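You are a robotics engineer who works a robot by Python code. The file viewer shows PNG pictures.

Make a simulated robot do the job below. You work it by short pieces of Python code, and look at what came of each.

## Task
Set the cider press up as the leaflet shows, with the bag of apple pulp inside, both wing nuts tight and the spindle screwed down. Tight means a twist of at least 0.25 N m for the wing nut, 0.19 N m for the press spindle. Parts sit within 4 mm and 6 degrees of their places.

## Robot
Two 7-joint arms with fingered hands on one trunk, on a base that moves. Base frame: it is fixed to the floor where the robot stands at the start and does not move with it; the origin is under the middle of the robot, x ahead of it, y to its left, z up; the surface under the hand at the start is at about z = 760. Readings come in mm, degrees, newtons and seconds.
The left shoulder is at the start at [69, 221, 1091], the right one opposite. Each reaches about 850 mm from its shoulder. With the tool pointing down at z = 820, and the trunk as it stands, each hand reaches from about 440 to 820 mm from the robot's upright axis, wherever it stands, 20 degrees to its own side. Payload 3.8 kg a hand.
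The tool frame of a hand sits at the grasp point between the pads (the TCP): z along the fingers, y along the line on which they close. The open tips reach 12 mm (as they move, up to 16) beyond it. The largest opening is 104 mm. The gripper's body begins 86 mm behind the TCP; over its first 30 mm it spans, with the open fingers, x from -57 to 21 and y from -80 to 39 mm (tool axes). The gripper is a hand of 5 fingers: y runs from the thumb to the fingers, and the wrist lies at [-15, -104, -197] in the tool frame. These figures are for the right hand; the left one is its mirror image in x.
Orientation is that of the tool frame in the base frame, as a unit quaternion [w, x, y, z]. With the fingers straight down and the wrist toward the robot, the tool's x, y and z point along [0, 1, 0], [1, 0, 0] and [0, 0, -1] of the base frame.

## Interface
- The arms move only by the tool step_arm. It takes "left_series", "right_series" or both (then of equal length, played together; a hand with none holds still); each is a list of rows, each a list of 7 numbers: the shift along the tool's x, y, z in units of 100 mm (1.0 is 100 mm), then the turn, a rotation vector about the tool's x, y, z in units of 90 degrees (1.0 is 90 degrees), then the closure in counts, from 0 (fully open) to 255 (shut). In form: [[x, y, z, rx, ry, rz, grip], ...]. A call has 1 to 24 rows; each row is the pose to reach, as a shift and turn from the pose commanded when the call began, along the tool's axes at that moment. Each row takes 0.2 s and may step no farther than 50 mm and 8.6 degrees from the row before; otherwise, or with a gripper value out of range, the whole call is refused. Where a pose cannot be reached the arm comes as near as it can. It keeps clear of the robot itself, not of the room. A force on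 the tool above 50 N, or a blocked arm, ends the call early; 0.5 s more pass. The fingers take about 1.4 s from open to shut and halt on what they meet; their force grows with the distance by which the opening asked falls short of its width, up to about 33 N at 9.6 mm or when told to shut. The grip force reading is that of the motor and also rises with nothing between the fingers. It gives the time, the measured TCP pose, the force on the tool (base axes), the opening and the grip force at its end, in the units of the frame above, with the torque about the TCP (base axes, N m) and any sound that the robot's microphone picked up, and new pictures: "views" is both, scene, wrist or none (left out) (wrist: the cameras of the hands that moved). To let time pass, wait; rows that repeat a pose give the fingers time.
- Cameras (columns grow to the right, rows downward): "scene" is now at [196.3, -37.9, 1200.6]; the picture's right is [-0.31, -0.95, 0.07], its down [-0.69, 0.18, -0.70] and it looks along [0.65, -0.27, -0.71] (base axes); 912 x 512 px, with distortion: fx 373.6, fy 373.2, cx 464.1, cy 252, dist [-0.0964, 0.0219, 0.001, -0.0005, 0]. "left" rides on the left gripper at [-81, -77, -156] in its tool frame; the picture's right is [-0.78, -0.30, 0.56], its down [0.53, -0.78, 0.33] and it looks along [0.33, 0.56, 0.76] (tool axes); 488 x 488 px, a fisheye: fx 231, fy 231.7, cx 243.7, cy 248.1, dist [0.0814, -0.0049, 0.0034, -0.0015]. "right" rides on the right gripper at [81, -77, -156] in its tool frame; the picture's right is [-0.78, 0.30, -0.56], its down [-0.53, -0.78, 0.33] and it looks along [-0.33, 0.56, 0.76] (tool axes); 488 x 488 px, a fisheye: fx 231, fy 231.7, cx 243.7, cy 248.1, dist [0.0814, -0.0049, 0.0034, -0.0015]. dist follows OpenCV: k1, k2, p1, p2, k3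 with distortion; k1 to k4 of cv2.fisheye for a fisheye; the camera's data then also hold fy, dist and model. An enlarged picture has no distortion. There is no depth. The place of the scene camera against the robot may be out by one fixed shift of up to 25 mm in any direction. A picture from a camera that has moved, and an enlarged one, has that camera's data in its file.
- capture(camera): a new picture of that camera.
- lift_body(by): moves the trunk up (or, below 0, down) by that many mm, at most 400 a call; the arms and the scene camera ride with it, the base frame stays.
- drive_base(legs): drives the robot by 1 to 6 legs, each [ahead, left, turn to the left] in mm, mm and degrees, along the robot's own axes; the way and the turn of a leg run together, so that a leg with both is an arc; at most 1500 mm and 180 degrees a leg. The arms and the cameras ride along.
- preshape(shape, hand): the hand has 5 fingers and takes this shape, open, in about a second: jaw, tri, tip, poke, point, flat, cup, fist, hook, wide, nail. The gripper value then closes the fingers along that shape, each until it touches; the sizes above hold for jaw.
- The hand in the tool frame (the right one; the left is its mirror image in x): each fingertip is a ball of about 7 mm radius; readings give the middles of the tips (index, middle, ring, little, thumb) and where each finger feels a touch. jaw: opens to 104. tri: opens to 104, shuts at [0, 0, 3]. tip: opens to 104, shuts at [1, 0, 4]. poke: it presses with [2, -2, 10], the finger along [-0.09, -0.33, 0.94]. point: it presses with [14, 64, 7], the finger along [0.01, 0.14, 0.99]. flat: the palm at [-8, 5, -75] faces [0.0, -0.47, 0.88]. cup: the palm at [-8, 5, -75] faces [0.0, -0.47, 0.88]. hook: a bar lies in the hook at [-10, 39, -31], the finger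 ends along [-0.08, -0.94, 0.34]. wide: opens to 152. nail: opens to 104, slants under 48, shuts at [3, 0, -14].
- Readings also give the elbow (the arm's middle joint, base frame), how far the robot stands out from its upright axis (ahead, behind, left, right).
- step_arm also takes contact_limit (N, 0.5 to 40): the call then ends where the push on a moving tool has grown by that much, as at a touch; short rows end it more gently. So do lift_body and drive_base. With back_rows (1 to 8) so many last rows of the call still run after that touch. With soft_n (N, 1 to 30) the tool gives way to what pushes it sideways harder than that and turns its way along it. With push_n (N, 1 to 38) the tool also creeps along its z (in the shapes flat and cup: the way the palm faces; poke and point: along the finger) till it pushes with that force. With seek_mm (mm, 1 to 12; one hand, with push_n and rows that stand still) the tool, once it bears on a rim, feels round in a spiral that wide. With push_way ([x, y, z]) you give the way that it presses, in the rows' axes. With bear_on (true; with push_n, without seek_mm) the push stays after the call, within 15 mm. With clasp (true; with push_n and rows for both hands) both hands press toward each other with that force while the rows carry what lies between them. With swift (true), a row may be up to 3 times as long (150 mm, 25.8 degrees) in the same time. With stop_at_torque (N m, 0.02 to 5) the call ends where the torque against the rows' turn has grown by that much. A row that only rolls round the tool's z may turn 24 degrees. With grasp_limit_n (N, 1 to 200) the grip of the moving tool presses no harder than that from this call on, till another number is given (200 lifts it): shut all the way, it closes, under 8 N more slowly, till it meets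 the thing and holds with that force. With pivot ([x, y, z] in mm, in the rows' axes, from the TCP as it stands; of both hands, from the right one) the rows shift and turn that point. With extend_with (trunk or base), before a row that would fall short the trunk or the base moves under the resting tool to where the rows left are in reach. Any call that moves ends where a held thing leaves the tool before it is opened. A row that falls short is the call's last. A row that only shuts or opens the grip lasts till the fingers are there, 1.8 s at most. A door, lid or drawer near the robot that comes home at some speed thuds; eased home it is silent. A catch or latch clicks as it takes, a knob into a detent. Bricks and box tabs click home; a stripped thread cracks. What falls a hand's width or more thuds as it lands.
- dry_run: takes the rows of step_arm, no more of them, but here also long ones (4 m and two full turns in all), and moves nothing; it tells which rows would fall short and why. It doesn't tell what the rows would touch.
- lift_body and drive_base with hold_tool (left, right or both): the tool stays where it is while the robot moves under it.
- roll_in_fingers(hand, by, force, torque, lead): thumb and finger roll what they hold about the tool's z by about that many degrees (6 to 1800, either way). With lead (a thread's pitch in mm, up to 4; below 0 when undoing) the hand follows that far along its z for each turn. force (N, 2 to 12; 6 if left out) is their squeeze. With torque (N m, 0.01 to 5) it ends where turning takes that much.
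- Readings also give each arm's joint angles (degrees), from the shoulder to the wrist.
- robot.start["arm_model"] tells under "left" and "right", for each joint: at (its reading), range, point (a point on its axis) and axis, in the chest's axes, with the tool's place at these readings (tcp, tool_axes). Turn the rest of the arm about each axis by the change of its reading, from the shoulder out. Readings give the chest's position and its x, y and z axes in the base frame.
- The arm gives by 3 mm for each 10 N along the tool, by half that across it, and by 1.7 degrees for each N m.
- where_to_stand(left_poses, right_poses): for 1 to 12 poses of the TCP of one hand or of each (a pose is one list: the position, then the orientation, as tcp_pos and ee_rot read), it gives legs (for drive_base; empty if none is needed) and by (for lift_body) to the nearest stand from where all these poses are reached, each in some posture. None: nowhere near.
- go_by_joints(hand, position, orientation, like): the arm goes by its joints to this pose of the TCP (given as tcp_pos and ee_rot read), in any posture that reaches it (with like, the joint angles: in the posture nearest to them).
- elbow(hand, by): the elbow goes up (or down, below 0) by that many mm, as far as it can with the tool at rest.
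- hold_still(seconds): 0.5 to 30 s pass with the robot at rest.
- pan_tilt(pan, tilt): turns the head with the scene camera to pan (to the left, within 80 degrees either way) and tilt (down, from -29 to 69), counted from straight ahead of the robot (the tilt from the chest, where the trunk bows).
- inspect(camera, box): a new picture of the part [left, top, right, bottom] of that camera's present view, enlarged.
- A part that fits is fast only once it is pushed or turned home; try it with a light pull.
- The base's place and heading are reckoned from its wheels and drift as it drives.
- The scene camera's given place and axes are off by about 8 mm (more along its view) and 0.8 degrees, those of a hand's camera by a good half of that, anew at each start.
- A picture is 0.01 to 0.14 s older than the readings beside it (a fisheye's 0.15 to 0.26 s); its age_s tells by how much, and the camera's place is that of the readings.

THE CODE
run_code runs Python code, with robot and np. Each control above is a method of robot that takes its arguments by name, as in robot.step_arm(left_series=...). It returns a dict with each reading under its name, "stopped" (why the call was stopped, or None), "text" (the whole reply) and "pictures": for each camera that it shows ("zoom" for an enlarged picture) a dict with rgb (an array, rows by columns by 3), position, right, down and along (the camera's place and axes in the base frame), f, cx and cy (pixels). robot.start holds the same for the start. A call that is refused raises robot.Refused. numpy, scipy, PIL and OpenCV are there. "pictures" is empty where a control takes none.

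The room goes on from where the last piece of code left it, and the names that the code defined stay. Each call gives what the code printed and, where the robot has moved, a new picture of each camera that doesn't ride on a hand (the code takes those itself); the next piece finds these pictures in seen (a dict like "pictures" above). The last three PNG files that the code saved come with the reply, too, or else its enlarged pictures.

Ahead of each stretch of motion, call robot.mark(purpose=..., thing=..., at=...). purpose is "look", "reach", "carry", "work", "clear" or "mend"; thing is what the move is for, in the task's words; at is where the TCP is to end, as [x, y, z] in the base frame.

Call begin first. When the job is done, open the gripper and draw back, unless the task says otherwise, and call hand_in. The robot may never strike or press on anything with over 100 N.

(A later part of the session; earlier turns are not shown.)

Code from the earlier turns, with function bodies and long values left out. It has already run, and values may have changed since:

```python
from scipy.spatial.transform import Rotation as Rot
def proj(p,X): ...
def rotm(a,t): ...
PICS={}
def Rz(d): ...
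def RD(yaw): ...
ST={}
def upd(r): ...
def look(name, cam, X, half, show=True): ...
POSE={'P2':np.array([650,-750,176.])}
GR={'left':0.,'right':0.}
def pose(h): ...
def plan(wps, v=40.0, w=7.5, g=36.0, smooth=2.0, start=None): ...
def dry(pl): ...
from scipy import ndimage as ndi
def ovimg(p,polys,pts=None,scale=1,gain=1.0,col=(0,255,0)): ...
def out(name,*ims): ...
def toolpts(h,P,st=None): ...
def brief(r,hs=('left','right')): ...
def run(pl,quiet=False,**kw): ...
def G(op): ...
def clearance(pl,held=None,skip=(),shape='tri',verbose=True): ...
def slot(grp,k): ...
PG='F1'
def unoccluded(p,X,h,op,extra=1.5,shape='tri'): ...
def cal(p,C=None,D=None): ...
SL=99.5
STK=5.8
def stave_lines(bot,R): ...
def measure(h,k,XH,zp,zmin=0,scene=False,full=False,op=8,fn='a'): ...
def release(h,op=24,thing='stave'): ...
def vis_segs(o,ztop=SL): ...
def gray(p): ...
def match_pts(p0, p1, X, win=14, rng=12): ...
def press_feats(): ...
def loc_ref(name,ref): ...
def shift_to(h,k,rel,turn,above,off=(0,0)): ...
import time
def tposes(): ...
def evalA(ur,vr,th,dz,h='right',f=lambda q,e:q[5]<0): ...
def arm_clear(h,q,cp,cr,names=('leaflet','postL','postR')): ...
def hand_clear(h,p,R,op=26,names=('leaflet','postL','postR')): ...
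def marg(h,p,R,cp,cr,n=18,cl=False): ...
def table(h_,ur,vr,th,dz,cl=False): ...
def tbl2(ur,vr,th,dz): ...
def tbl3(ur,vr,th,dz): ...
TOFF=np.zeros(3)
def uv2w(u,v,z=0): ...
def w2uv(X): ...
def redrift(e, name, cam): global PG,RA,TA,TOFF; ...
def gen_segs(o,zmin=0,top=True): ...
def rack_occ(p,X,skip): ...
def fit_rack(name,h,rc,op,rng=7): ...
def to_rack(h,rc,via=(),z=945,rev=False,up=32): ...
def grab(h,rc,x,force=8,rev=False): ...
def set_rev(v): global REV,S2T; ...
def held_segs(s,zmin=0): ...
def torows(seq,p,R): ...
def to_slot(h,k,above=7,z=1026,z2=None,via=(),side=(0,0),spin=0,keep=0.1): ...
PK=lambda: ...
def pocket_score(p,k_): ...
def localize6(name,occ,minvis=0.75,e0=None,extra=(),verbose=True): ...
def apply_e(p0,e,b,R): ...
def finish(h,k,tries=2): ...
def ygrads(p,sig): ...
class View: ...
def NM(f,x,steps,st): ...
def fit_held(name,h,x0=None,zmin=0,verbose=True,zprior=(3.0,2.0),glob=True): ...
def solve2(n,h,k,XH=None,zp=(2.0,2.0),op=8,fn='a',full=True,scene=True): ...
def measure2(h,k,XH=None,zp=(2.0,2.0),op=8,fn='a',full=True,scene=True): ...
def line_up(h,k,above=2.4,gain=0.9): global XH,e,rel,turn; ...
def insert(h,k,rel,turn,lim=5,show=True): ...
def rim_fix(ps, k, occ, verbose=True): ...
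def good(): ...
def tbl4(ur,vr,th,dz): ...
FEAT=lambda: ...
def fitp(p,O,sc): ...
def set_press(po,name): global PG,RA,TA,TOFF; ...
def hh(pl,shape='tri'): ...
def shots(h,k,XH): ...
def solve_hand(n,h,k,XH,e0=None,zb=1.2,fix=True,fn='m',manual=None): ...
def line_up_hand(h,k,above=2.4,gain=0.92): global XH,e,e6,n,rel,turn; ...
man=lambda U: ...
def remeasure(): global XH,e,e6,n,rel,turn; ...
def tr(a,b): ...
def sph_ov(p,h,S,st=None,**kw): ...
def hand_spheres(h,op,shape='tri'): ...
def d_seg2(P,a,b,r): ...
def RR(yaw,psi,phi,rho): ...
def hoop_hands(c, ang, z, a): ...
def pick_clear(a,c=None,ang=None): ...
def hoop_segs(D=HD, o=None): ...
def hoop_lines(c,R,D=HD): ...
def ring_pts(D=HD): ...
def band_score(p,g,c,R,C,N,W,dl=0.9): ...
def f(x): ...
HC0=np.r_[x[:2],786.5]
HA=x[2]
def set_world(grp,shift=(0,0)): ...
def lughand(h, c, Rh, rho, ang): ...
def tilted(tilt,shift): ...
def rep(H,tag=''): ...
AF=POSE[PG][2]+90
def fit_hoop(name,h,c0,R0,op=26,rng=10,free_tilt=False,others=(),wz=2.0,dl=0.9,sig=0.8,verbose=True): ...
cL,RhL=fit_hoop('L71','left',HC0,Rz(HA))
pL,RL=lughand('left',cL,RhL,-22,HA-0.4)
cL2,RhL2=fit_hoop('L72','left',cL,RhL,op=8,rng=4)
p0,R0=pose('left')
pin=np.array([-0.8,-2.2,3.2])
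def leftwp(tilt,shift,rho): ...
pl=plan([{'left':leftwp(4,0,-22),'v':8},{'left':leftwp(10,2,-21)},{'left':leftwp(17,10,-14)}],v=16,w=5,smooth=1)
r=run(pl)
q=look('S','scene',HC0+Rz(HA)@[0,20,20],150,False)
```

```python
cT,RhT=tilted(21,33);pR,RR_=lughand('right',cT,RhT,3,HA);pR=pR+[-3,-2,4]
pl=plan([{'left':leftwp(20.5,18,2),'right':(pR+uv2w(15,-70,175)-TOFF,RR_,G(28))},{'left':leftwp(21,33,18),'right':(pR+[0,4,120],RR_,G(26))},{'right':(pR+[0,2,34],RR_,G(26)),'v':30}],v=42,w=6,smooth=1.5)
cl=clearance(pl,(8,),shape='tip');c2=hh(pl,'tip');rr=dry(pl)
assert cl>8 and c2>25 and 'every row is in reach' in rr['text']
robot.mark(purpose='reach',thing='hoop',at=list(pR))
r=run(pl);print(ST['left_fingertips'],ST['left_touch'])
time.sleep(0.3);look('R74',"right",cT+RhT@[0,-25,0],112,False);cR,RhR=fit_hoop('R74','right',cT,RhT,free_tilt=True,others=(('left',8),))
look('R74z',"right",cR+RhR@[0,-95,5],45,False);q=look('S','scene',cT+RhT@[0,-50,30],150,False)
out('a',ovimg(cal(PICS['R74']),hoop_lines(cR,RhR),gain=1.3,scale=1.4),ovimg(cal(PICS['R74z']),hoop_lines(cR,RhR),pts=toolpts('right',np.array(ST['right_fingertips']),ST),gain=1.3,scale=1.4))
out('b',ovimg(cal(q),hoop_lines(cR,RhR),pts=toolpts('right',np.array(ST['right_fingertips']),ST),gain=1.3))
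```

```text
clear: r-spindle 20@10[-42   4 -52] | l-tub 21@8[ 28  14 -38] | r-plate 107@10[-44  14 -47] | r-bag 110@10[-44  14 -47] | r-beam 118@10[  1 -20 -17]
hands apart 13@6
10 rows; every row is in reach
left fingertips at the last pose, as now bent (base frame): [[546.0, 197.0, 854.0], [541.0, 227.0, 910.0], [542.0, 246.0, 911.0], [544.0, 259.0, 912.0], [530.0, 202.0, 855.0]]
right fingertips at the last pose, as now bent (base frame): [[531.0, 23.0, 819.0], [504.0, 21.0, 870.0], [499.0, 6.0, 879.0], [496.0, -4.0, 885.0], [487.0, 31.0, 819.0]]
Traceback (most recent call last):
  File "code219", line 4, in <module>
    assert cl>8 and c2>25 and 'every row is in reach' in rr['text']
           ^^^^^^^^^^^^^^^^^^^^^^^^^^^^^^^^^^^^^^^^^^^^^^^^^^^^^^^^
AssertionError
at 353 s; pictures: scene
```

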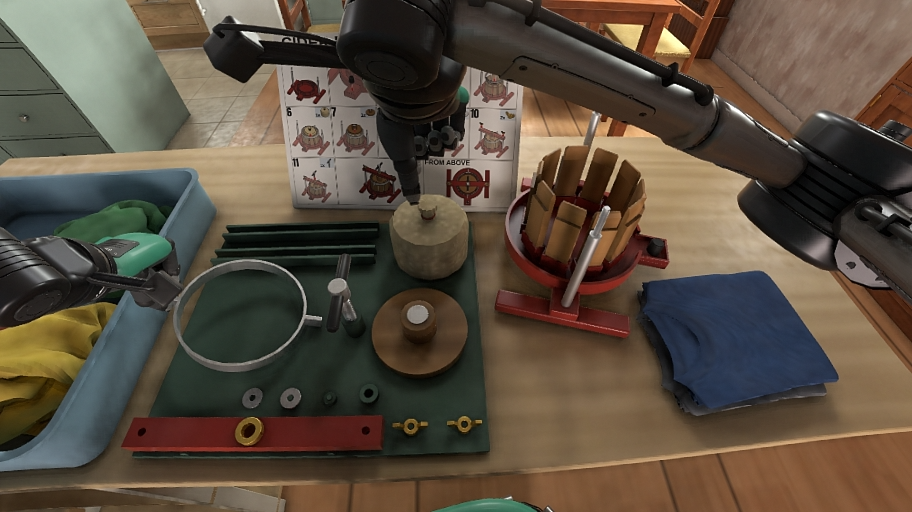

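```python
cT,RhT=tilted(22,33);pR,RR_=lughand('right',cT,RhT,1,HA);pR=pR+[-3,-2,4]
pl=plan([{'left':leftwp(21.5,18,6),'right':(pR+uv2w(15,-70,175)-TOFF,RR_,G(28))},{'left':leftwp(22,33,25),'right':(pR+[0,-6,125],RR_,G(26))},{'right':(pR+[0,2,34],RR_,G(26)),'v':30}],v=42,w=6,smooth=1.5)
cl=clearance(pl,(8,),shape='tip');c2=hh(pl,'tip');rr=dry(pl)
assert cl>8 and c2>25 and 'every row is in reach' in rr['text']
robot.mark(purpose='reach',thing='hoop',at=list(pR))
r=run(pl);print(ST['left_fingertips'],ST['left_touch'])
time.sleep(0.3);look('R74',"right",cT+RhT@[0,-25,0],112,False);cR,RhR=fit_hoop('R74','right',cT,RhT,free_tilt=True,others=(('left',8),))
look('R74z',"right",cR+RhR@[0,-95,5],45,False);q=look('S','scene',cT+RhT@[0,-50,30],150,False)
out('a',ovimg(cal(PICS['R74']),hoop_lines(cR,RhR),gain=1.3,scale=1.4),ovimg(cal(PICS['R74z']),hoop_lines(cR,RhR),pts=toolpts('right',np.array(ST['right_fingertips']),ST),gain=1.3,scale=1.4))
out('b',ovimg(cal(q),hoop_lines(cR,RhR),pts=toolpts('right',np.array(ST['right_fingertips']),ST),gain=1.3))
```

```text
clear: r-spindle 17@12[-42   4 -52] | l-tub 19@9[ 28  14 -38] | r-plate 104@12[-44  14 -47] | r-bag 108@12[-44  14 -47] | r-beam 118@12[  1 -20 -17]
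hands apart 47@8
12 rows; every row is in reach
left fingertips at the last pose, as now bent (base frame): [[545.0, 196.0, 858.0], [542.0, 232.0, 909.0], [543.0, 251.0, 908.0], [544.0, 264.0, 908.0], [530.0, 201.0, 858.0]]
right fingertips at the last pose, as now bent (base frame): [[531.0, 23.0, 819.0], [504.0, 19.0, 870.0], [499.0, 4.0, 878.0], [496.0, -6.0, 884.0], [487.0, 31.0, 820.0]]
t=356.2 stopped=None
 left: [540.6 200.1 860. ] yaw -9.5 z[-0.06 -0.42 -0.9 ] F[0.2, 0.0, -0.5] T[0.08, 0.0, 0.01] open 3.1 gf 12.2 q[ 31  73 -36  99  96 -43   5] elb[ 133  384 1084]
 right: [509.5  27.  822.5] yaw -9.2 z[ 0.   -0.01 -1.  ] F[0.5, 1.0, 0.4] T[0.02, -0.02, 0.0] open 25.9 gf 0.0 q[ 75  -1 -92  83  31 -92  98] elb[ 362 -293 1055]
 {'left_touch': [[-0.6, 0.7, 4.2], None, None, None, [0.2, -5.3, 2.5]]}
[[-0.4, 4.4, 4.3], [7.4, -2.7, -57.7], [24.4, -4.8, -64.2], [36.5, -6.0, -70.9], [-0.3, -10.2, 2.1]] [[-0.6, 0.7, 4.2], None, None, None, [0.2, -5.3, 2.5]]
R74 hoop fit [-4.83 -1.44  1.72 -2.07  0.02 -0.72] score 0.80 93
at 356 s; pictures: scene, a.png, b.png
```

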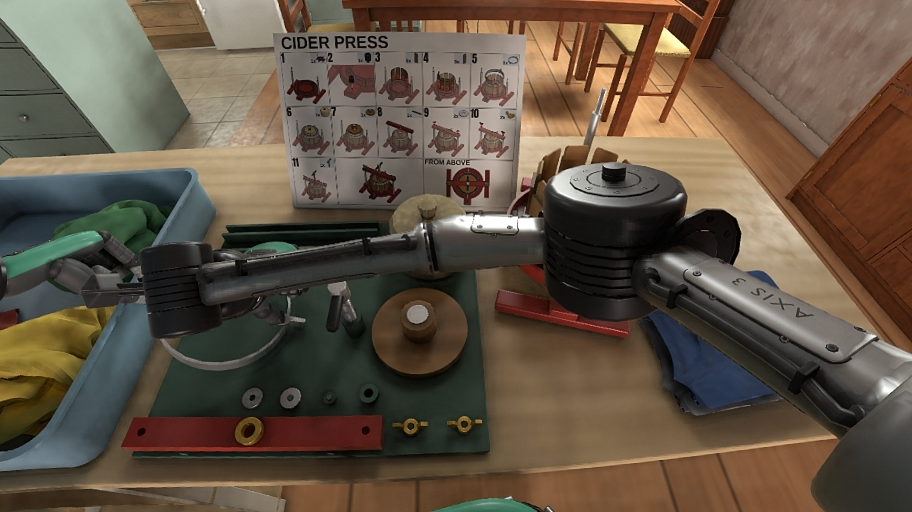

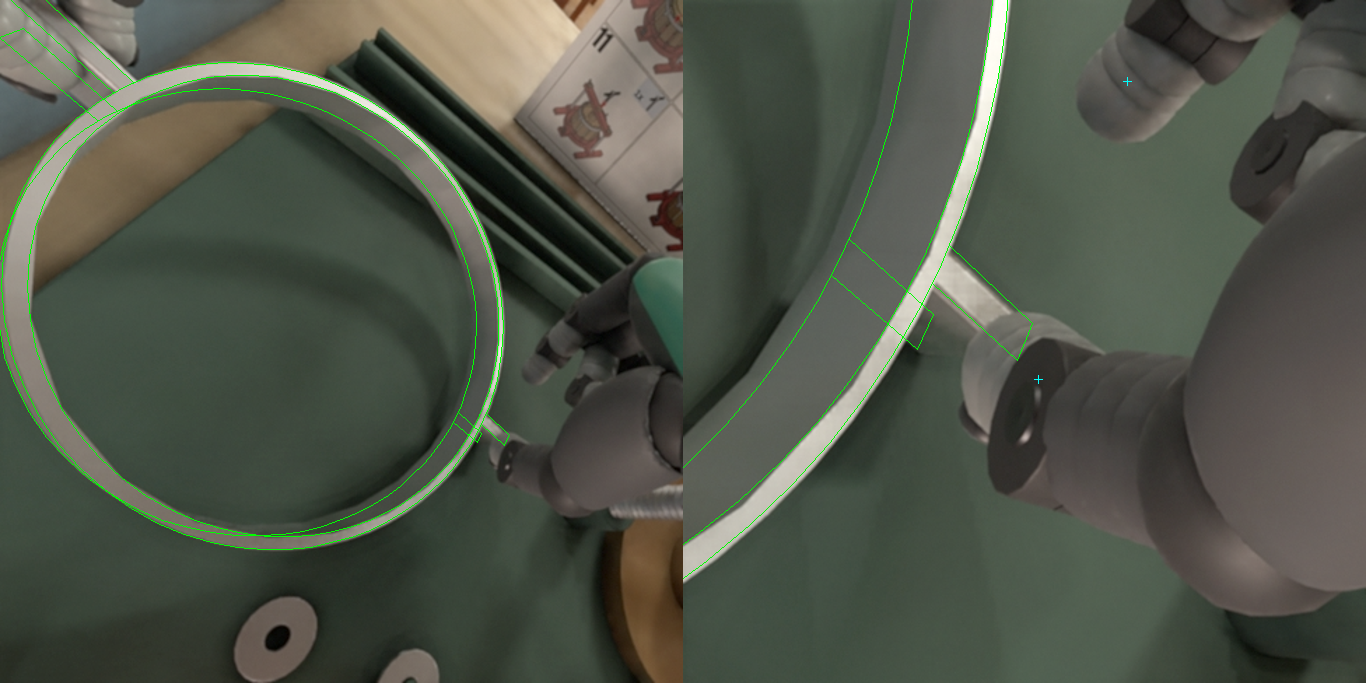

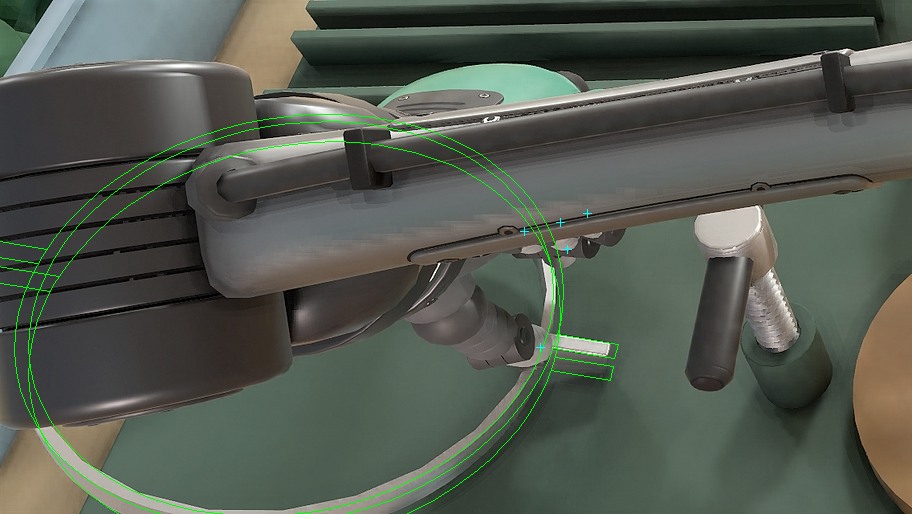

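```python
pR,RR_=lughand('right',cR,RhR,1,HA-2)
robot.mark(purpose='reach',thing='hoop',at=list(pR))
r=run(plan([{'right':(pR+[0,0,20],RR_,G(24))},{'right':(pR,RR_,G(19))}],v=14,smooth=1),quiet=True)
r=upd(robot.step_arm(right_series=[[0,0,0,0,0,0,255]],views='none',grasp_limit_n=12));GR['right']=255;brief(r);print(ST['right_fingertips'])
time.sleep(0.3);look('R75',"right",cR+RhR@[0,-25,0],112,False);cR2,RhR2=fit_hoop('R75','right',cR,RhR,op=8,rng=4,free_tilt=True,others=(('left',8),))
look('L75',"left",cR+RhR@[0,25,0],112,False);cL2,RhL2=fit_hoop('L75','left',cR2,RhR2,op=8,rng=8,free_tilt=True,others=(('right',8),))
for h_,c_,R_ in(('right',cR2,RhR2),('left',cL2,RhL2)): print(h_,'pinch in hoop axes',[(toolpts(h_,np.array([t_]),ST)[0]-c_)@R_ for t_ in ST[h_+'_touch'] if t_])
out('a',ovimg(cal(PICS['L75']),hoop_lines(cL2,RhL2),gain=1.3,scale=1.4),ovimg(cal(PICS['R75']),hoop_lines(cR2,RhR2),gain=1.3,scale=1.4))
```

```text
t=359.1 stopped=None
 left: [540.4 200.3 860.5] yaw -9.5 z[-0.06 -0.42 -0.9 ] F[0.2, 0.7, -1.8] T[0.02, 0.0, 0.03] open 2.7 gf 11.9 q[ 31  73 -36  99  96 -43   5] elb[ 133  384 1084]
 right: [506.2  23.5 787. ] yaw -11.1 z[-0.   -0.02 -1.  ] F[-0.5, 0.3, 0.4] T[-0.01, -0.01, 0.0] open 2.5 gf 11.8 q[ 70  -2 -93  80  27 -90  99] elb[ 349 -286 1034]
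 {'left_mean force': [0.19, 0.53, -1.5], 'left_touch': [[-1.3, 2.0, 3.4], None, None, None, [0.0, -4.0, 4.0]], 'right_mean force': [0.03, -0.41, 0.23], 'right_touch': [[1.3, 2.2, 3.6], None, None, None, [0.2, -3.4, 1.9]]}
[[0.4, 6.3, 3.3], [-8.2, -3.8, -53.6], [-25.1, -6.6, -60.8], [-35.5, -7.5, -66.8], [0.5, -9.1, 2.4]]
R75 hoop fit [0.82 1.08 0.96 0.09 0.93 5.01] score 0.62 79
L75 hoop fit [ 0.99 -2.74  1.22  2.63 -0.33 -0.59] score 0.66 87
right pinch in hoop axes [array([  8.15, -97.66,  -7.4 ]), array([  2.44, -98.19,  -5.8 ])]
left pinch in hoop axes [array([ 4.34, 95.36, -6.24]), array([-1.55, 95.72, -8.04])]
at 359 s; pictures: scene, a.png
```

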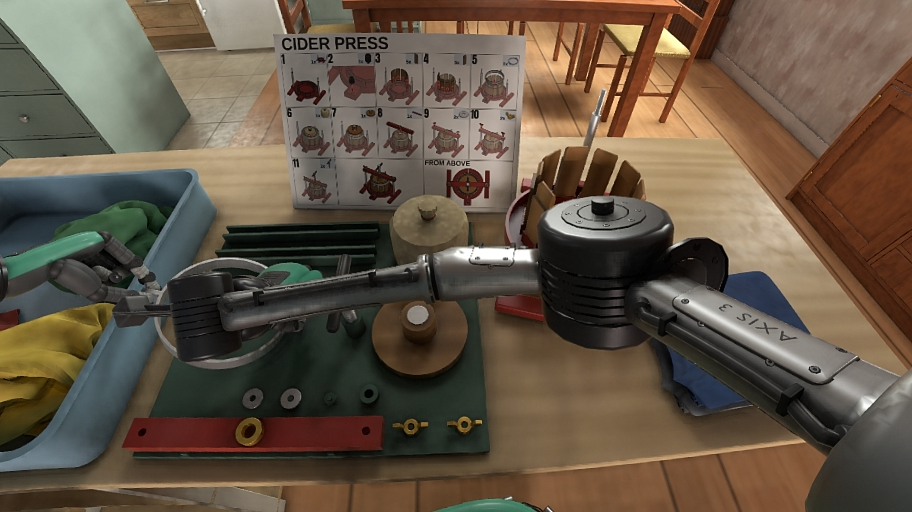

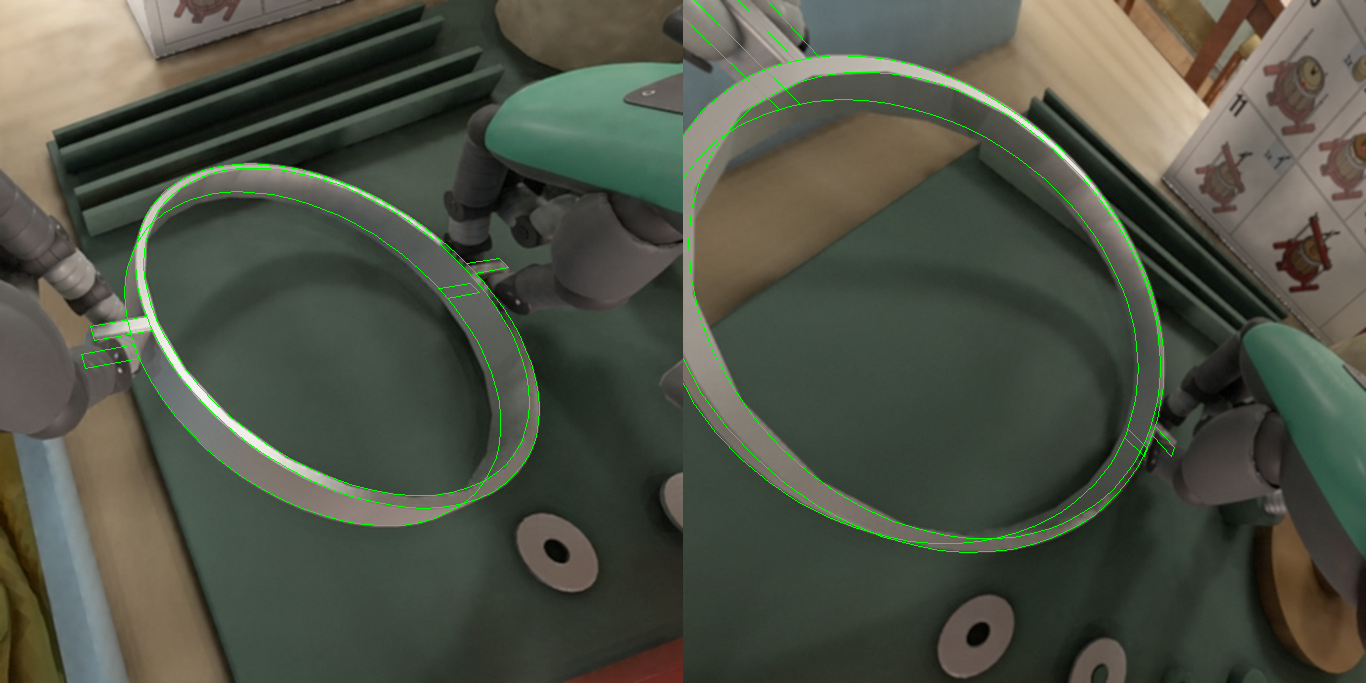

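```python
PIN={'left':np.array([-0.8,-2.2,3.2]),'right':np.array([0.5,-1.2,2.8])}
def pinchpt(h_): p,R=pose(h_);return p+R@PIN[h_]
a_,b_=pinchpt('left'),pinchpt('right');dv=a_-b_;print('span',np.linalg.norm(dv),dv)
SPAN=np.linalg.norm(dv)
def both_wp(c,ang,tilt,rl,rr_,pitch=0,span=None,off={'left':0,'right':0}):
    # c: middle between the two pinches
    span=SPAN if span is None else span;ax=Rz(ang)@[0,np.cos(np.radians(tilt)),np.sin(np.radians(tilt))];w={}
    for h_,s,rho in(('left',1,rl),('right',-1,rr_)):
        R=Rot.from_rotvec(Rz(ang)@[0,np.radians(pitch),0]).as_matrix()@RD(ang)@rotm([0,1,0],np.radians(-rho));w[h_]=(np.array(c)+s*ax*span/2+off[h_]-R@PIN[h_],R,None)
    return w
ang0=np.degrees(np.arctan2(dv[1],dv[0]))-90;tilt0=np.degrees(np.arcsin(dv[2]/SPAN));m0=(a_+b_)/2;print(ang0,tilt0,w2uv(m0))
HOOPS=lambda w:None
wps=[dict(both_wp(m0+[0,0,18],ang0,tilt0-9,30,8),v=16),both_wp(m0+uv2w(8,-2,66)-TOFF,ang0,0,40,19,span=SPAN-1),both_wp(uv2w(520,170,940),ang0,0,40,19,span=SPAN-1),both_wp(uv2w(590,-10,955),ang0-5,0,40,19,span=SPAN-1)]
pl=plan(wps,v=30,w=5,smooth=2);cl=clearance(pl,(8,),shape='tip');c2=hh(pl,'tip');rr=dry(pl)
print([round(np.linalg.norm(l[0]+l[1]@PIN['left']-r_[0]-r_[1]@PIN['right']),1) for l,r_ in zip(pl['left'],pl['right'])])
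```

```text
span 192.17978348119286 [ 32.79 174.41  73.75]
-10.647968031219634 22.565536833878927 [493.88 200.35 821.07]
clear: r-spindle 10@1[-38   8 -94] | l-tub 20@1[ 28  14 -38] | r-bag 68@14[ 2 11  3] | r-plate 78@1[-44  14 -47] | l-spindle 99@16[ -1 -11   3]
hands apart 64@10
16 rows; every row is in reach
left fingertips at the last pose, as now bent (base frame): [[612.0, -24.0, 954.0], [616.0, 24.0, 997.0], [619.0, 42.0, 991.0], [622.0, 54.0, 987.0], [597.0, -17.0, 955.0]]
right fingertips at the last pose, as now bent (base frame): [[559.0, -206.0, 954.0], [552.0, -194.0, 1012.0], [545.0, -205.0, 1024.0], [543.0, -214.0, 1033.0], [544.0, -202.0, 956.0]]
[np.float64(191.9), np.float64(191.6), np.float64(191.3), np.float64(190.6), np.float64(190.4), np.float64(190.9), np.float64(191.2), np.float64(191.2), np.float64(191.1), np.float64(191.0), np.float64(191.0), np.float64(191.0), np.float64(191.0), np.float64(191.1), np.float64(191.2), np.float64(191.2)]
at 359 s; pictures: scene
```

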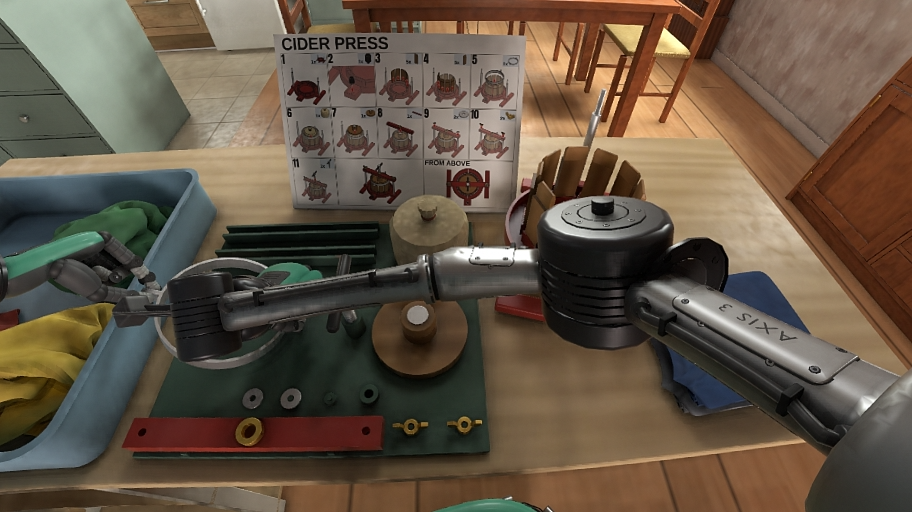

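```python
pl=plan(wps,v=26,w=5,smooth=2)
robot.mark(purpose='carry',thing='hoop',at=list(pl['right'][-1][0]))
r=run(pl)
def hoop_guess():
    a_,b_=pinchpt('left'),pinchpt('right');y=(a_-b_)/np.linalg.norm(a_-b_);x=np.cross(y,[0,0,1]);x/=np.linalg.norm(x);R=np.c_[x,y,np.cross(x,y)];return (a_+b_)/2+R[:,2]*7+y*1,R
def check_hoop(fn='a',Rg=None):
    time.sleep(0.3);c_,R_=hoop_guess();o={};ims=[];R_=R_ if Rg is None else Rg
    for h_,s in(('left',1),('right',-1)):
        nm=h_[0].upper()+'hp';look(nm,h_,c_+R_@[0,s*20,0],112,False);o[h_]=fit_hoop(nm,h_,c_,R_,op=8,rng=7,free_tilt=True,others=(('left' if s<0 else 'right',8),))
        print(h_,'pinch in hoop axes',(pinchpt(h_)-o[h_][0])@o[h_][1],'normal',o[h_][1][:,2]);ims.append(ovimg(cal(PICS[nm]),hoop_lines(*o[h_]),gain=1.3,scale=1.4))
    out(fn,*ims);return o
o=check_hoop()
```

```text
t=363.2 stopped=None
 left: [608.7 -19.8 956.7] yaw -16.0 z[-0.18 -0.62 -0.76] F[0.9, 3.0, -1.1] T[0.03, 0.01, 0.02] open 2.7 gf 11.9 q[ 57  44 -47  92  85 -55  26] elb[ 261  296 1039]
 right: [ 552.8 -204.9  958.2] yaw -15.7 z[-0.09 -0.32 -0.94] F[-0.6, -2.2, -1.7] T[-0.01, 0.0, -0.03] open 1.6 gf 12.2 q[ 102   28  -99  104   56 -102   85] elb[ 367 -438 1188]
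 {'left_touch': [[-1.5, 1.2, 3.9], None, None, None, [1.2, -3.9, 2.7]], 'right_touch': [[1.3, 1.8, 4.5], None, None, None, [0.1, -4.8, 2.7]]}
Lhp hoop fit [-0.95 -1.78  0.06 -0.56  0.07  3.1 ] score 0.65 91
left pinch in hoop axes [-0.2  96.64 -5.67] normal [0.05 0.   1.  ]
Rhp hoop fit [-0.76  0.59 -1.29  0.34  0.6   2.88] score 0.55 89
right pinch in hoop axes [  0.6  -96.9   -6.09] normal [ 0.05 -0.01  1.  ]
at 363 s; pictures: scene, a.png
```

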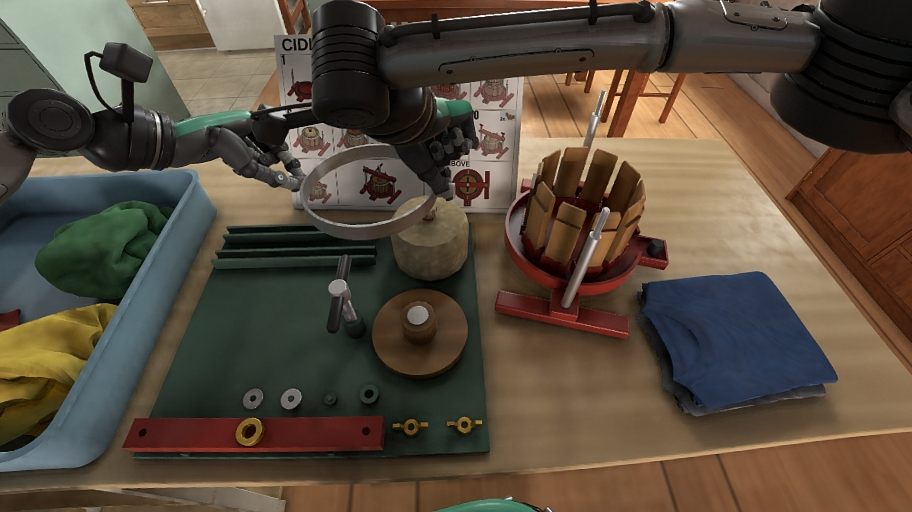

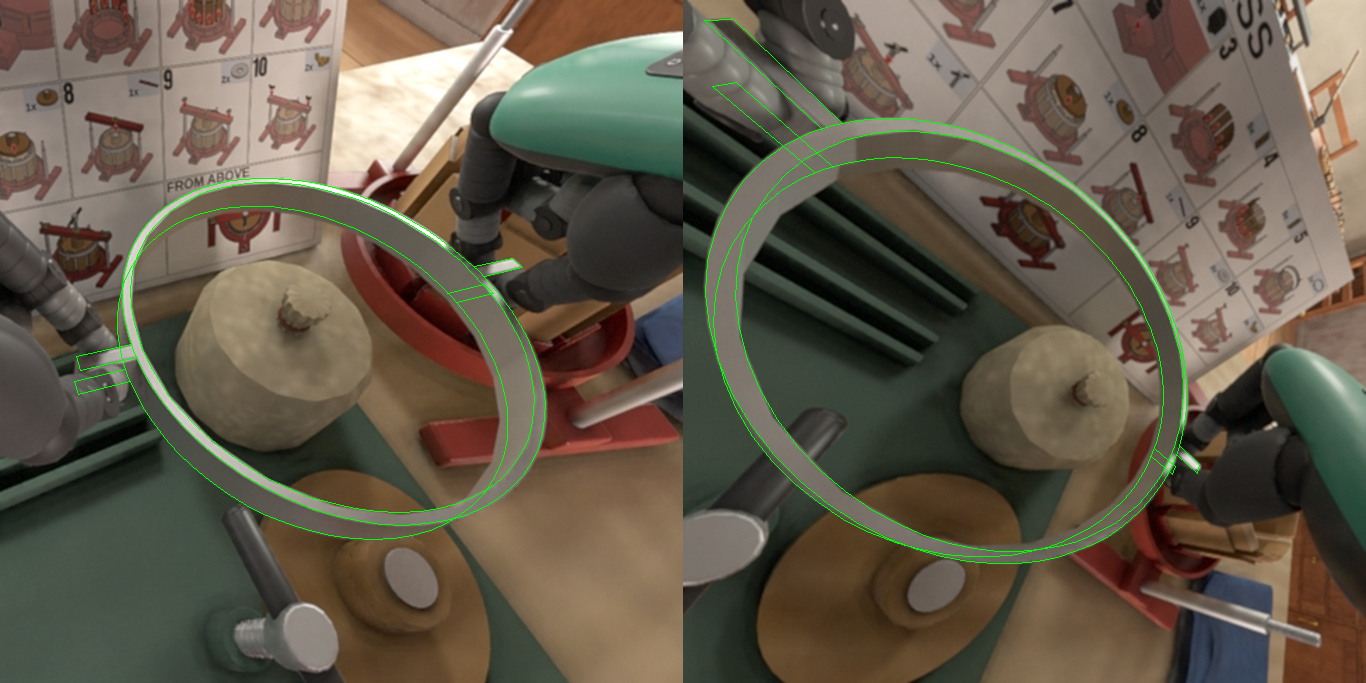

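```python
SP=np.linalg.norm(pinchpt('left')-pinchpt('right'));print(SP)
CP0=np.r_[POSE[PG][:2],0]+[-1.5,-0.5,0]
wps=[both_wp(uv2w(630,-170,962),AF+3,0,40,19,pitch=-2,span=SP+1.5),both_wp(CP0+[0,0,962],AF,0,40,19,pitch=-3,span=SP+3),dict(both_wp(CP0+[0,0,951],AF,0,40,19,pitch=-3,span=SP+3),v=12)]
pl=plan(wps,v=26,w=5,smooth=2);cl=clearance(pl,(8,),shape='tip');c2=hh(pl,'tip');rr=dry({h_:pl[h_]+[(pl[h_][-1][0]-[0,0,40],pl[h_][-1][1],255)] for h_ in pl})
assert cl>8 and 'every row is in reach' in rr['text']
robot.mark(purpose='carry',thing='hoop',at=list(pl['right'][-1][0]))
r=run(pl);o=check_hoop('b')
q=look('S76','scene',CP0+[0,0,920],150,False);out('a',ovimg(cal(q),[],gain=1.4,scale=1.5))
```

```text
191.13269362049874
clear: l-placed 22@15[ -1 -11   3] | r-placed 22@15[  1 -11   3] | l-bag 63@7[ -1 -11   3] | r-postL 63@9[  2 -28 -48] | l-leaflet 63@15[ 46  20 -86]
hands apart 65@0
16 rows; every row is in reach
left fingertips at the last pose, as now bent (base frame): [[619.0, -331.0, 911.0], [629.0, -283.0, 953.0], [635.0, -267.0, 947.0], [641.0, -256.0, 943.0], [605.0, -322.0, 911.0]]
right fingertips at the last pose, as now bent (base frame): [[534.0, -505.0, 909.0], [528.0, -490.0, 970.0], [520.0, -500.0, 982.0], [515.0, -508.0, 991.0], [520.0, -498.0, 909.0]]
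t=367.6 stopped=None
 left: [ 613.3 -325.7  952.7] yaw -25.5 z[-0.24 -0.59 -0.77] F[-0.4, -0.8, -0.6] T[-0.01, -0.02, 0.06] open 2.8 gf 12.4 q[ 70  -1 -61  62  67 -48  33] elb[ 347   81 1049]
 right: [ 531.1 -500.8  951.2] yaw -25.7 z[-0.09 -0.31 -0.95] F[0.6, 0.2, -1.8] T[0.01, -0.01, -0.01] open 1.7 gf 11.9 q[ 104   78 -103  120   45  -87   68] elb[ 191 -614 1171]
 {'left_touch': [[-2.0, 1.7, 3.8], None, None, None, [0.5, -5.8, 3.4]], 'right_touch': [[1.3, 2.0, 4.3], None, None, None, [-0.3, -3.2, 3.1]]}
Lhp hoop fit [-2.08 -1.75  1.17 -0.63 -0.75  0.67] score 0.53 91
left pinch in hoop axes [ 0.11 97.19 -6.56] normal [0.01 0.   1.  ]
Rhp hoop fit [-0.25  0.59  0.05 -0.9  -0.32  0.39] score 0.52 89
right pinch in hoop axes [  2.02 -96.97  -7.82] normal [ 0.   -0.01  1.  ]
at 368 s; pictures: scene, b.png, a.png
```

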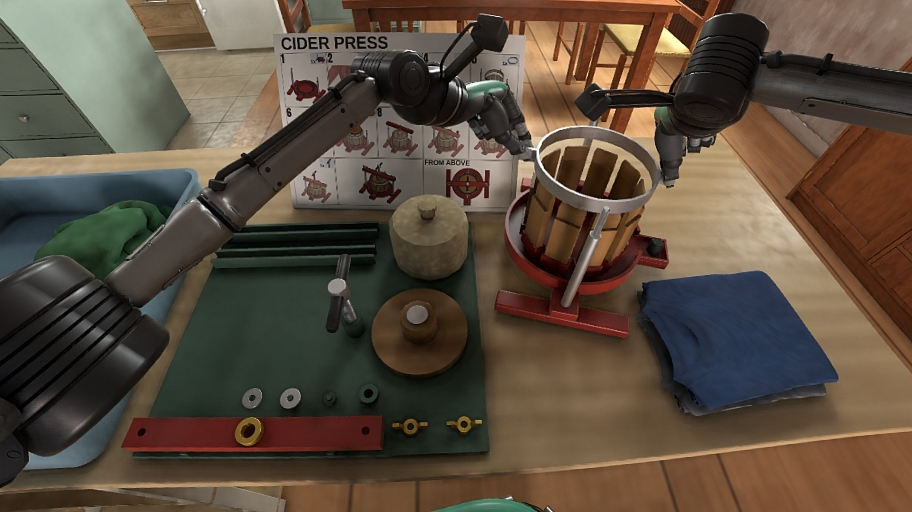

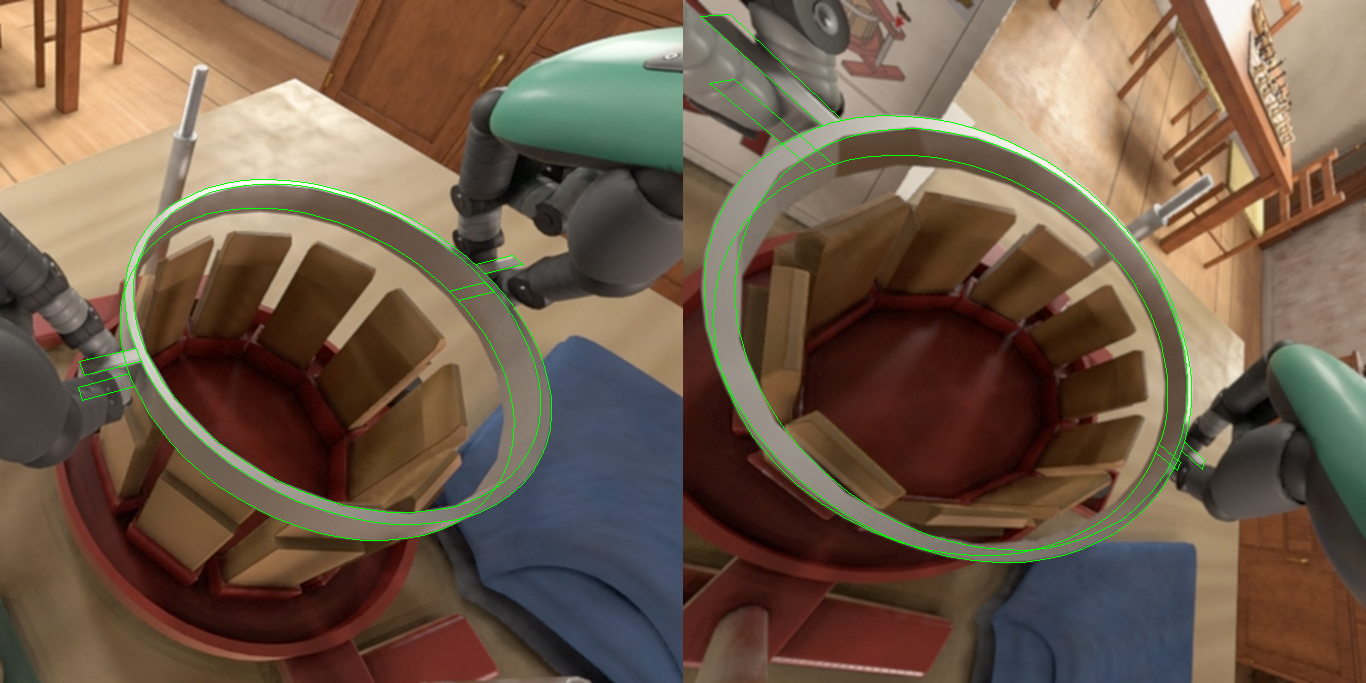

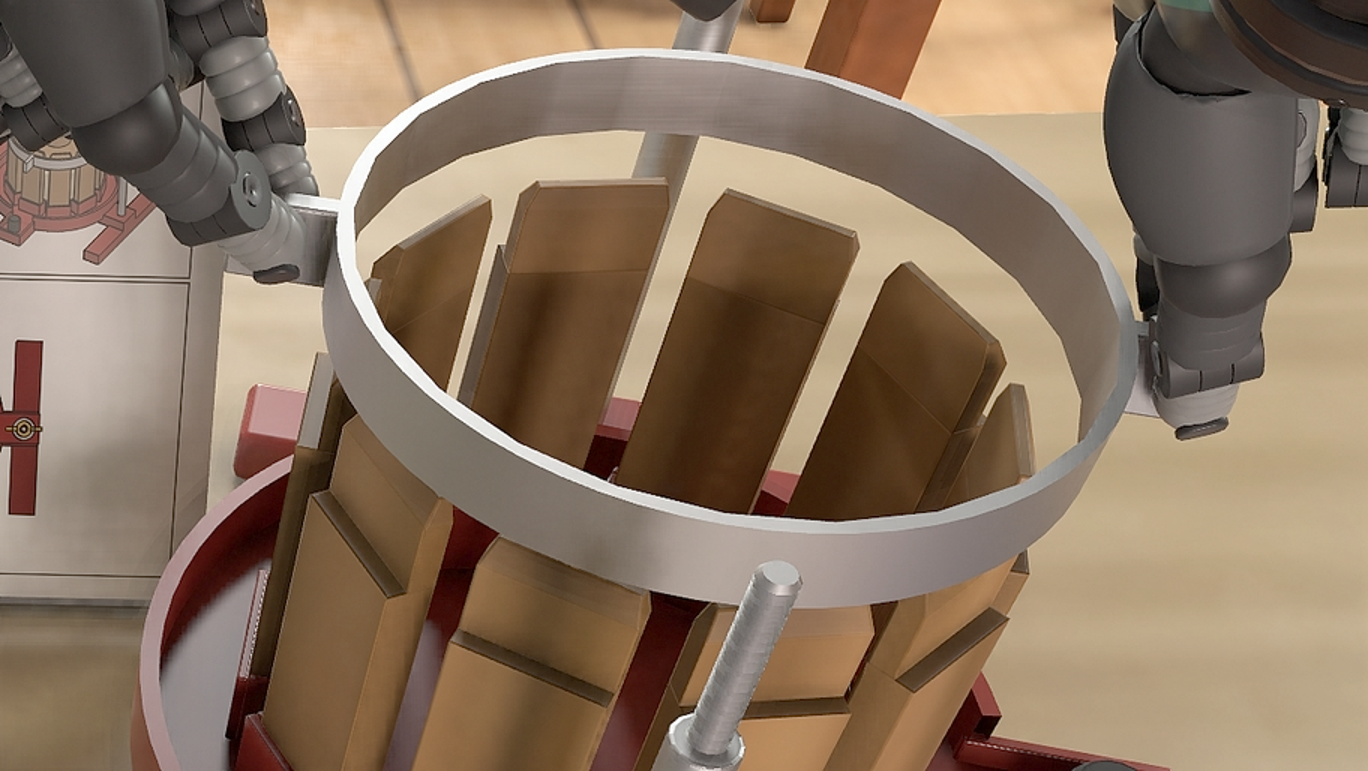

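```python
ZF=802.5
def head_lines(dv=np.zeros(3)):
    L=[]
    for k_ in range(10):
        c,y=slot(PG,k_);b=np.r_[c[:2],ZF]+dv;L.append(b+np.array([(STK,17.8,SL+21),(STK,16,SL+25),(STK,-16,SL+25),(STK,-17.8,SL+21)])@Rz(y).T);L.append(b+np.array([(3.5,16,SL+25),(3.5,-16,SL+25)])@Rz(y).T)
        for s in(1,-1): L.append(b+np.array([(STK,s*17.8,SL+21),(STK,s*17.8,SL-20)])@Rz(y).T)
    return L
ims=[]
for h_ in('left','right'):
    look(h_+'hd',h_,CP0+[0,0,925],95,False);ims.append(ovimg(cal(PICS[h_+'hd']),head_lines(),gain=1.5,scale=1.4))
out('a',*ims)
cS,RS=fit_hoop('S76',None,o['right'][0],o['right'][1],rng=7,sig=1.5,wz=1.0)
out('b',ovimg(cal(PICS['S76']),head_lines()+hoop_lines(cS,RS),gain=1.4,scale=1.5))
print(o['left'][0],o['right'][0],cS,POSE[PG])
```

```text
S76 hoop fit [-0.51  0.73  0.08  1.26 -0.23  0.18] score 0.54 106
[ 568.42 -414.89  957.66] [ 570.26 -412.54  956.54] [ 569.74 -411.82  956.62] [ 571.67 -414.53 -115.75]
at 368 s; pictures: a.png, b.png
```

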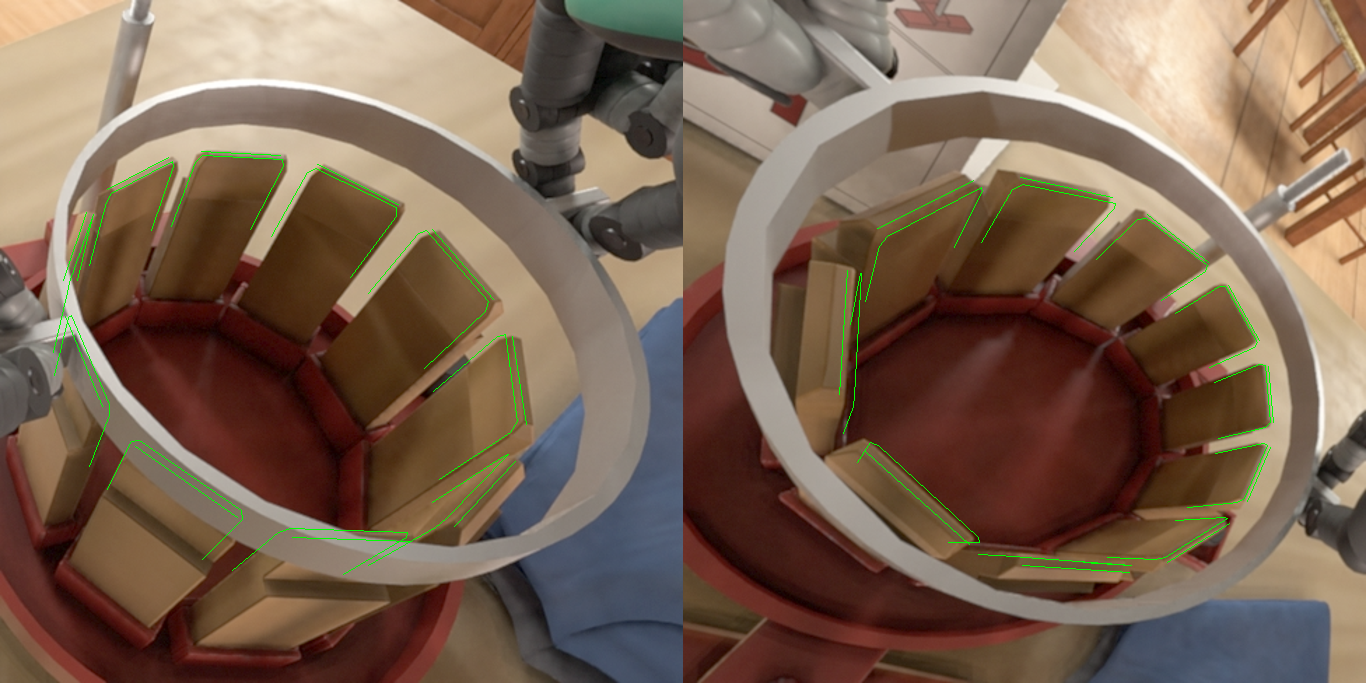

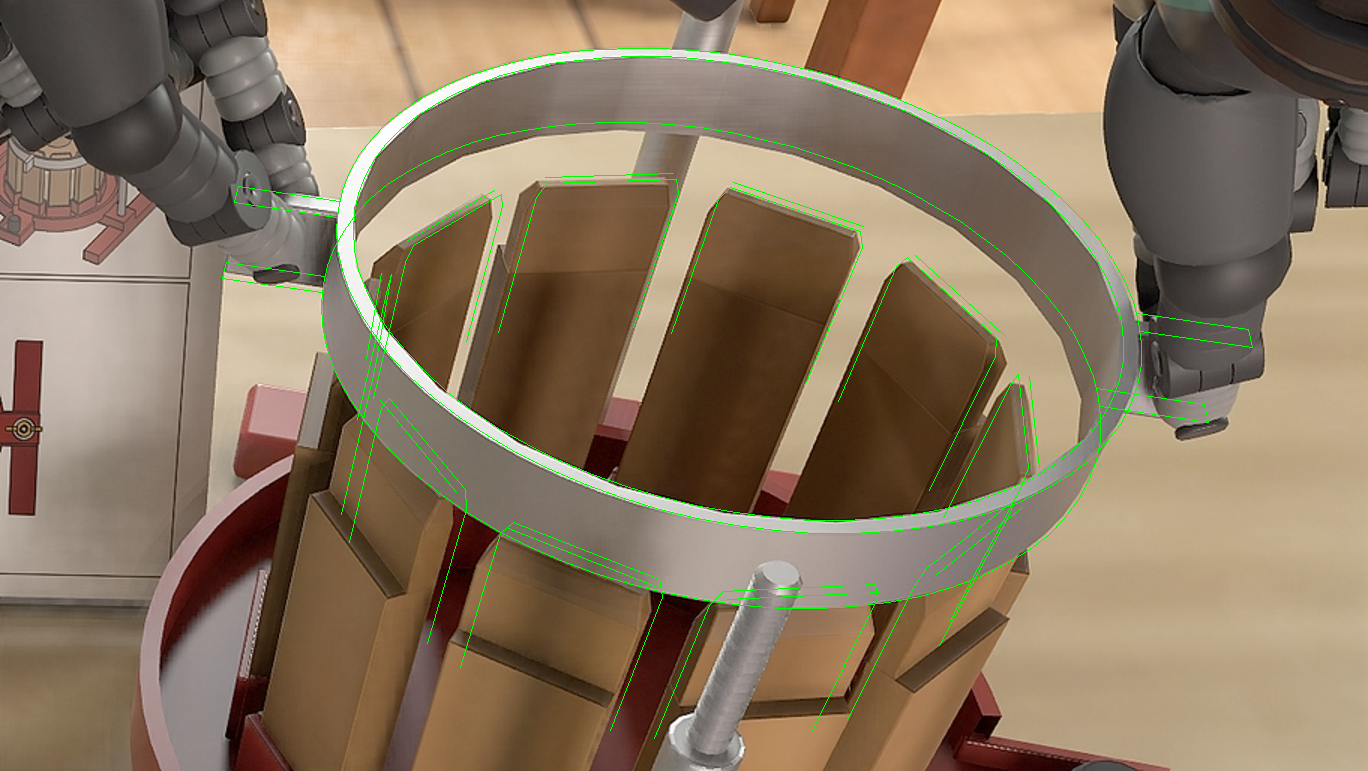

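```python
import inspect as _i
for k in ['left_tcp_pos','right_tcp_pos','left_force','right_force','left_opening','right_opening']: print(k,ST[k])
print(pinchpt('left'),pinchpt('right'))
p=look('s0','scene',[571,-414,900],220)
```

```text
left_tcp_pos [613.3, -325.7, 952.7]
right_tcp_pos [531.1, -500.8, 951.2]
left_force [-0.4, -0.8, -0.6]
right_force [0.6, 0.2, -1.8]
left_opening 2.8
right_opening 1.7
[ 610.27 -327.2   950.63] [ 529.97 -500.74  948.33]
at 368 s; pictures: s0.png
```

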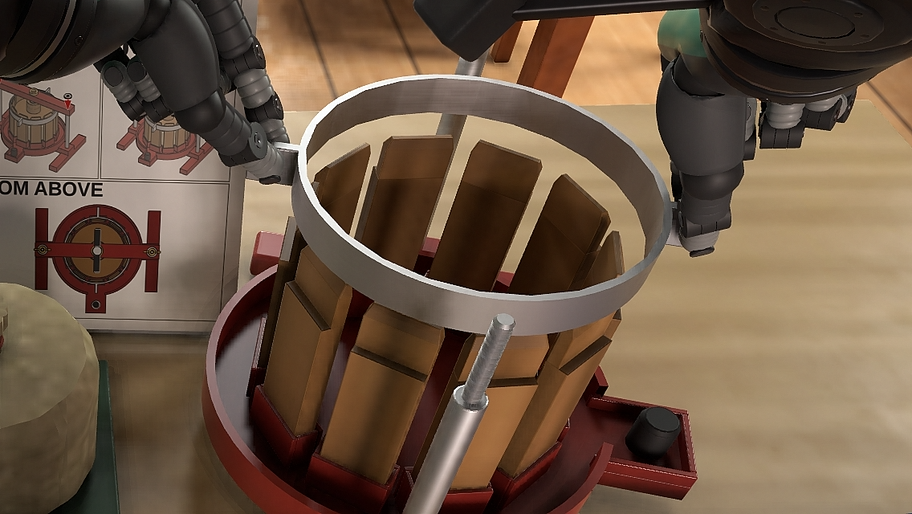

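```python
dv=np.array([0.7,-0.5,-38.])
wp={h:(pose(h)[0]+dv,pose(h)[1],None) for h in('left','right')}
pl=plan([wp],v=5,smooth=1)
print(dry(pl)['text'][:200])
robot.mark(purpose='carry',thing='hoop',at=list(wp['right'][0]))
r=run(pl,contact_limit=4)
print(pinchpt('left'),pinchpt('right'))
p=look('s0','scene',[571,-414,900],220)
```

```text
9 rows; every row is in reach
left fingertips at the last pose, as now bent (base frame): [[619.0, -332.0, 913.0], [629.0, -285.0, 954.0], [636.0, -267.0, 949.0], [641.0, -256.0, 945.0], [605.0, -323.0, 913.0]]
right fingertips at the last pose, as now bent (base frame): [[535.0, -504.0, 910.0], [529.0, -490.0, 972.0], [521.0, -501.0, 984.0], [515.0, -509.0, 993.0], [520.0, -499.0, 911.0]]
every row is in reach
left fingertips at the last pose, as now bent (base frame): [[619.0, -332.0, 913.0], [629.0, -285.0, 954.0], [636.0, -267.0, 949.0], [641.0, -256.0, 945.0], [605.0, -323.0, 913.0
t=369.7 stopped=None
 left: [ 613.9 -325.   916.2] yaw -25.5 z[-0.24 -0.6  -0.77] F[0.5, -3.3, 1.8] T[-0.02, 0.02, 0.03] open 2.6 gf 12.3 q[ 67  -2 -61  59  68 -44  29] elb[ 339   79 1034]
 right: [ 529.3 -500.8  914.8] yaw -25.7 z[-0.09 -0.31 -0.95] F[1.6, 2.7, -0.2] T[0.01, -0.02, 0.03] open 2.1 gf 11.5 q[ 100   77 -105  119   41  -84   71] elb[ 194 -615 1164]
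 {'left_touch': [[-1.8, 1.0, 4.1], None, None, None, [-1.8, -5.0, 2.6]], 'right_touch': [[1.2, 1.7, 4.4], None, None, None, [1.9, -3.9, 3.2]]}
[ 610.87 -326.51  914.13] [ 528.17 -500.74  911.93]
at 370 s; pictures: scene, s0.png
```

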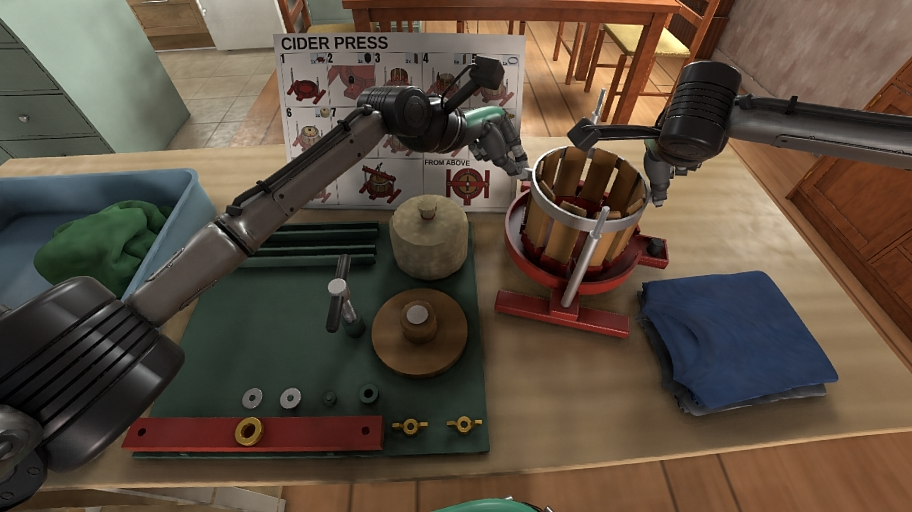

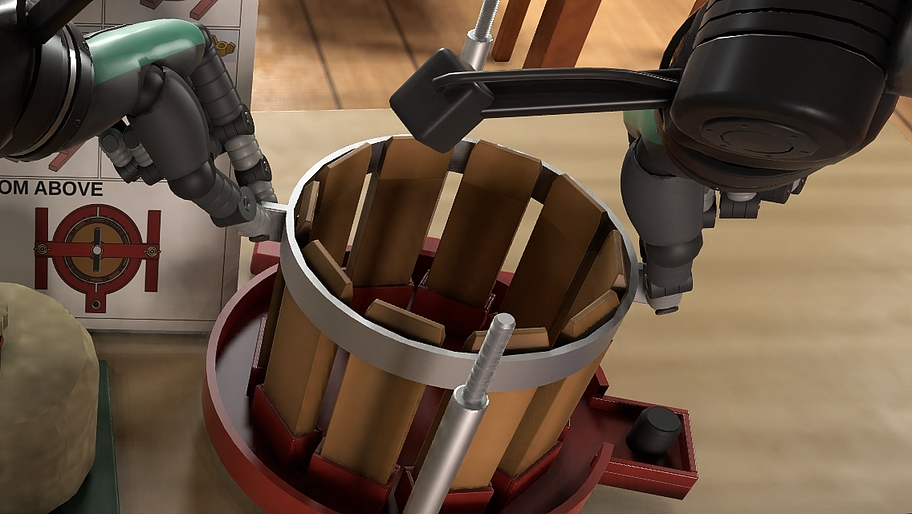

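```python
a=look('Lh','left',[571,-414,905],125,False);b=look('Rh','right',[571,-414,905],125,False)
out('a',ovimg(a,[],gain=1.4,scale=1.5),ovimg(b,[],gain=1.4,scale=1.5))
c=look('s1','scene',[545,-400,900],100)
print(a['rgb'].shape)
```

```text
(488, 488, 3)
at 370 s; pictures: a.png, s1.png
```

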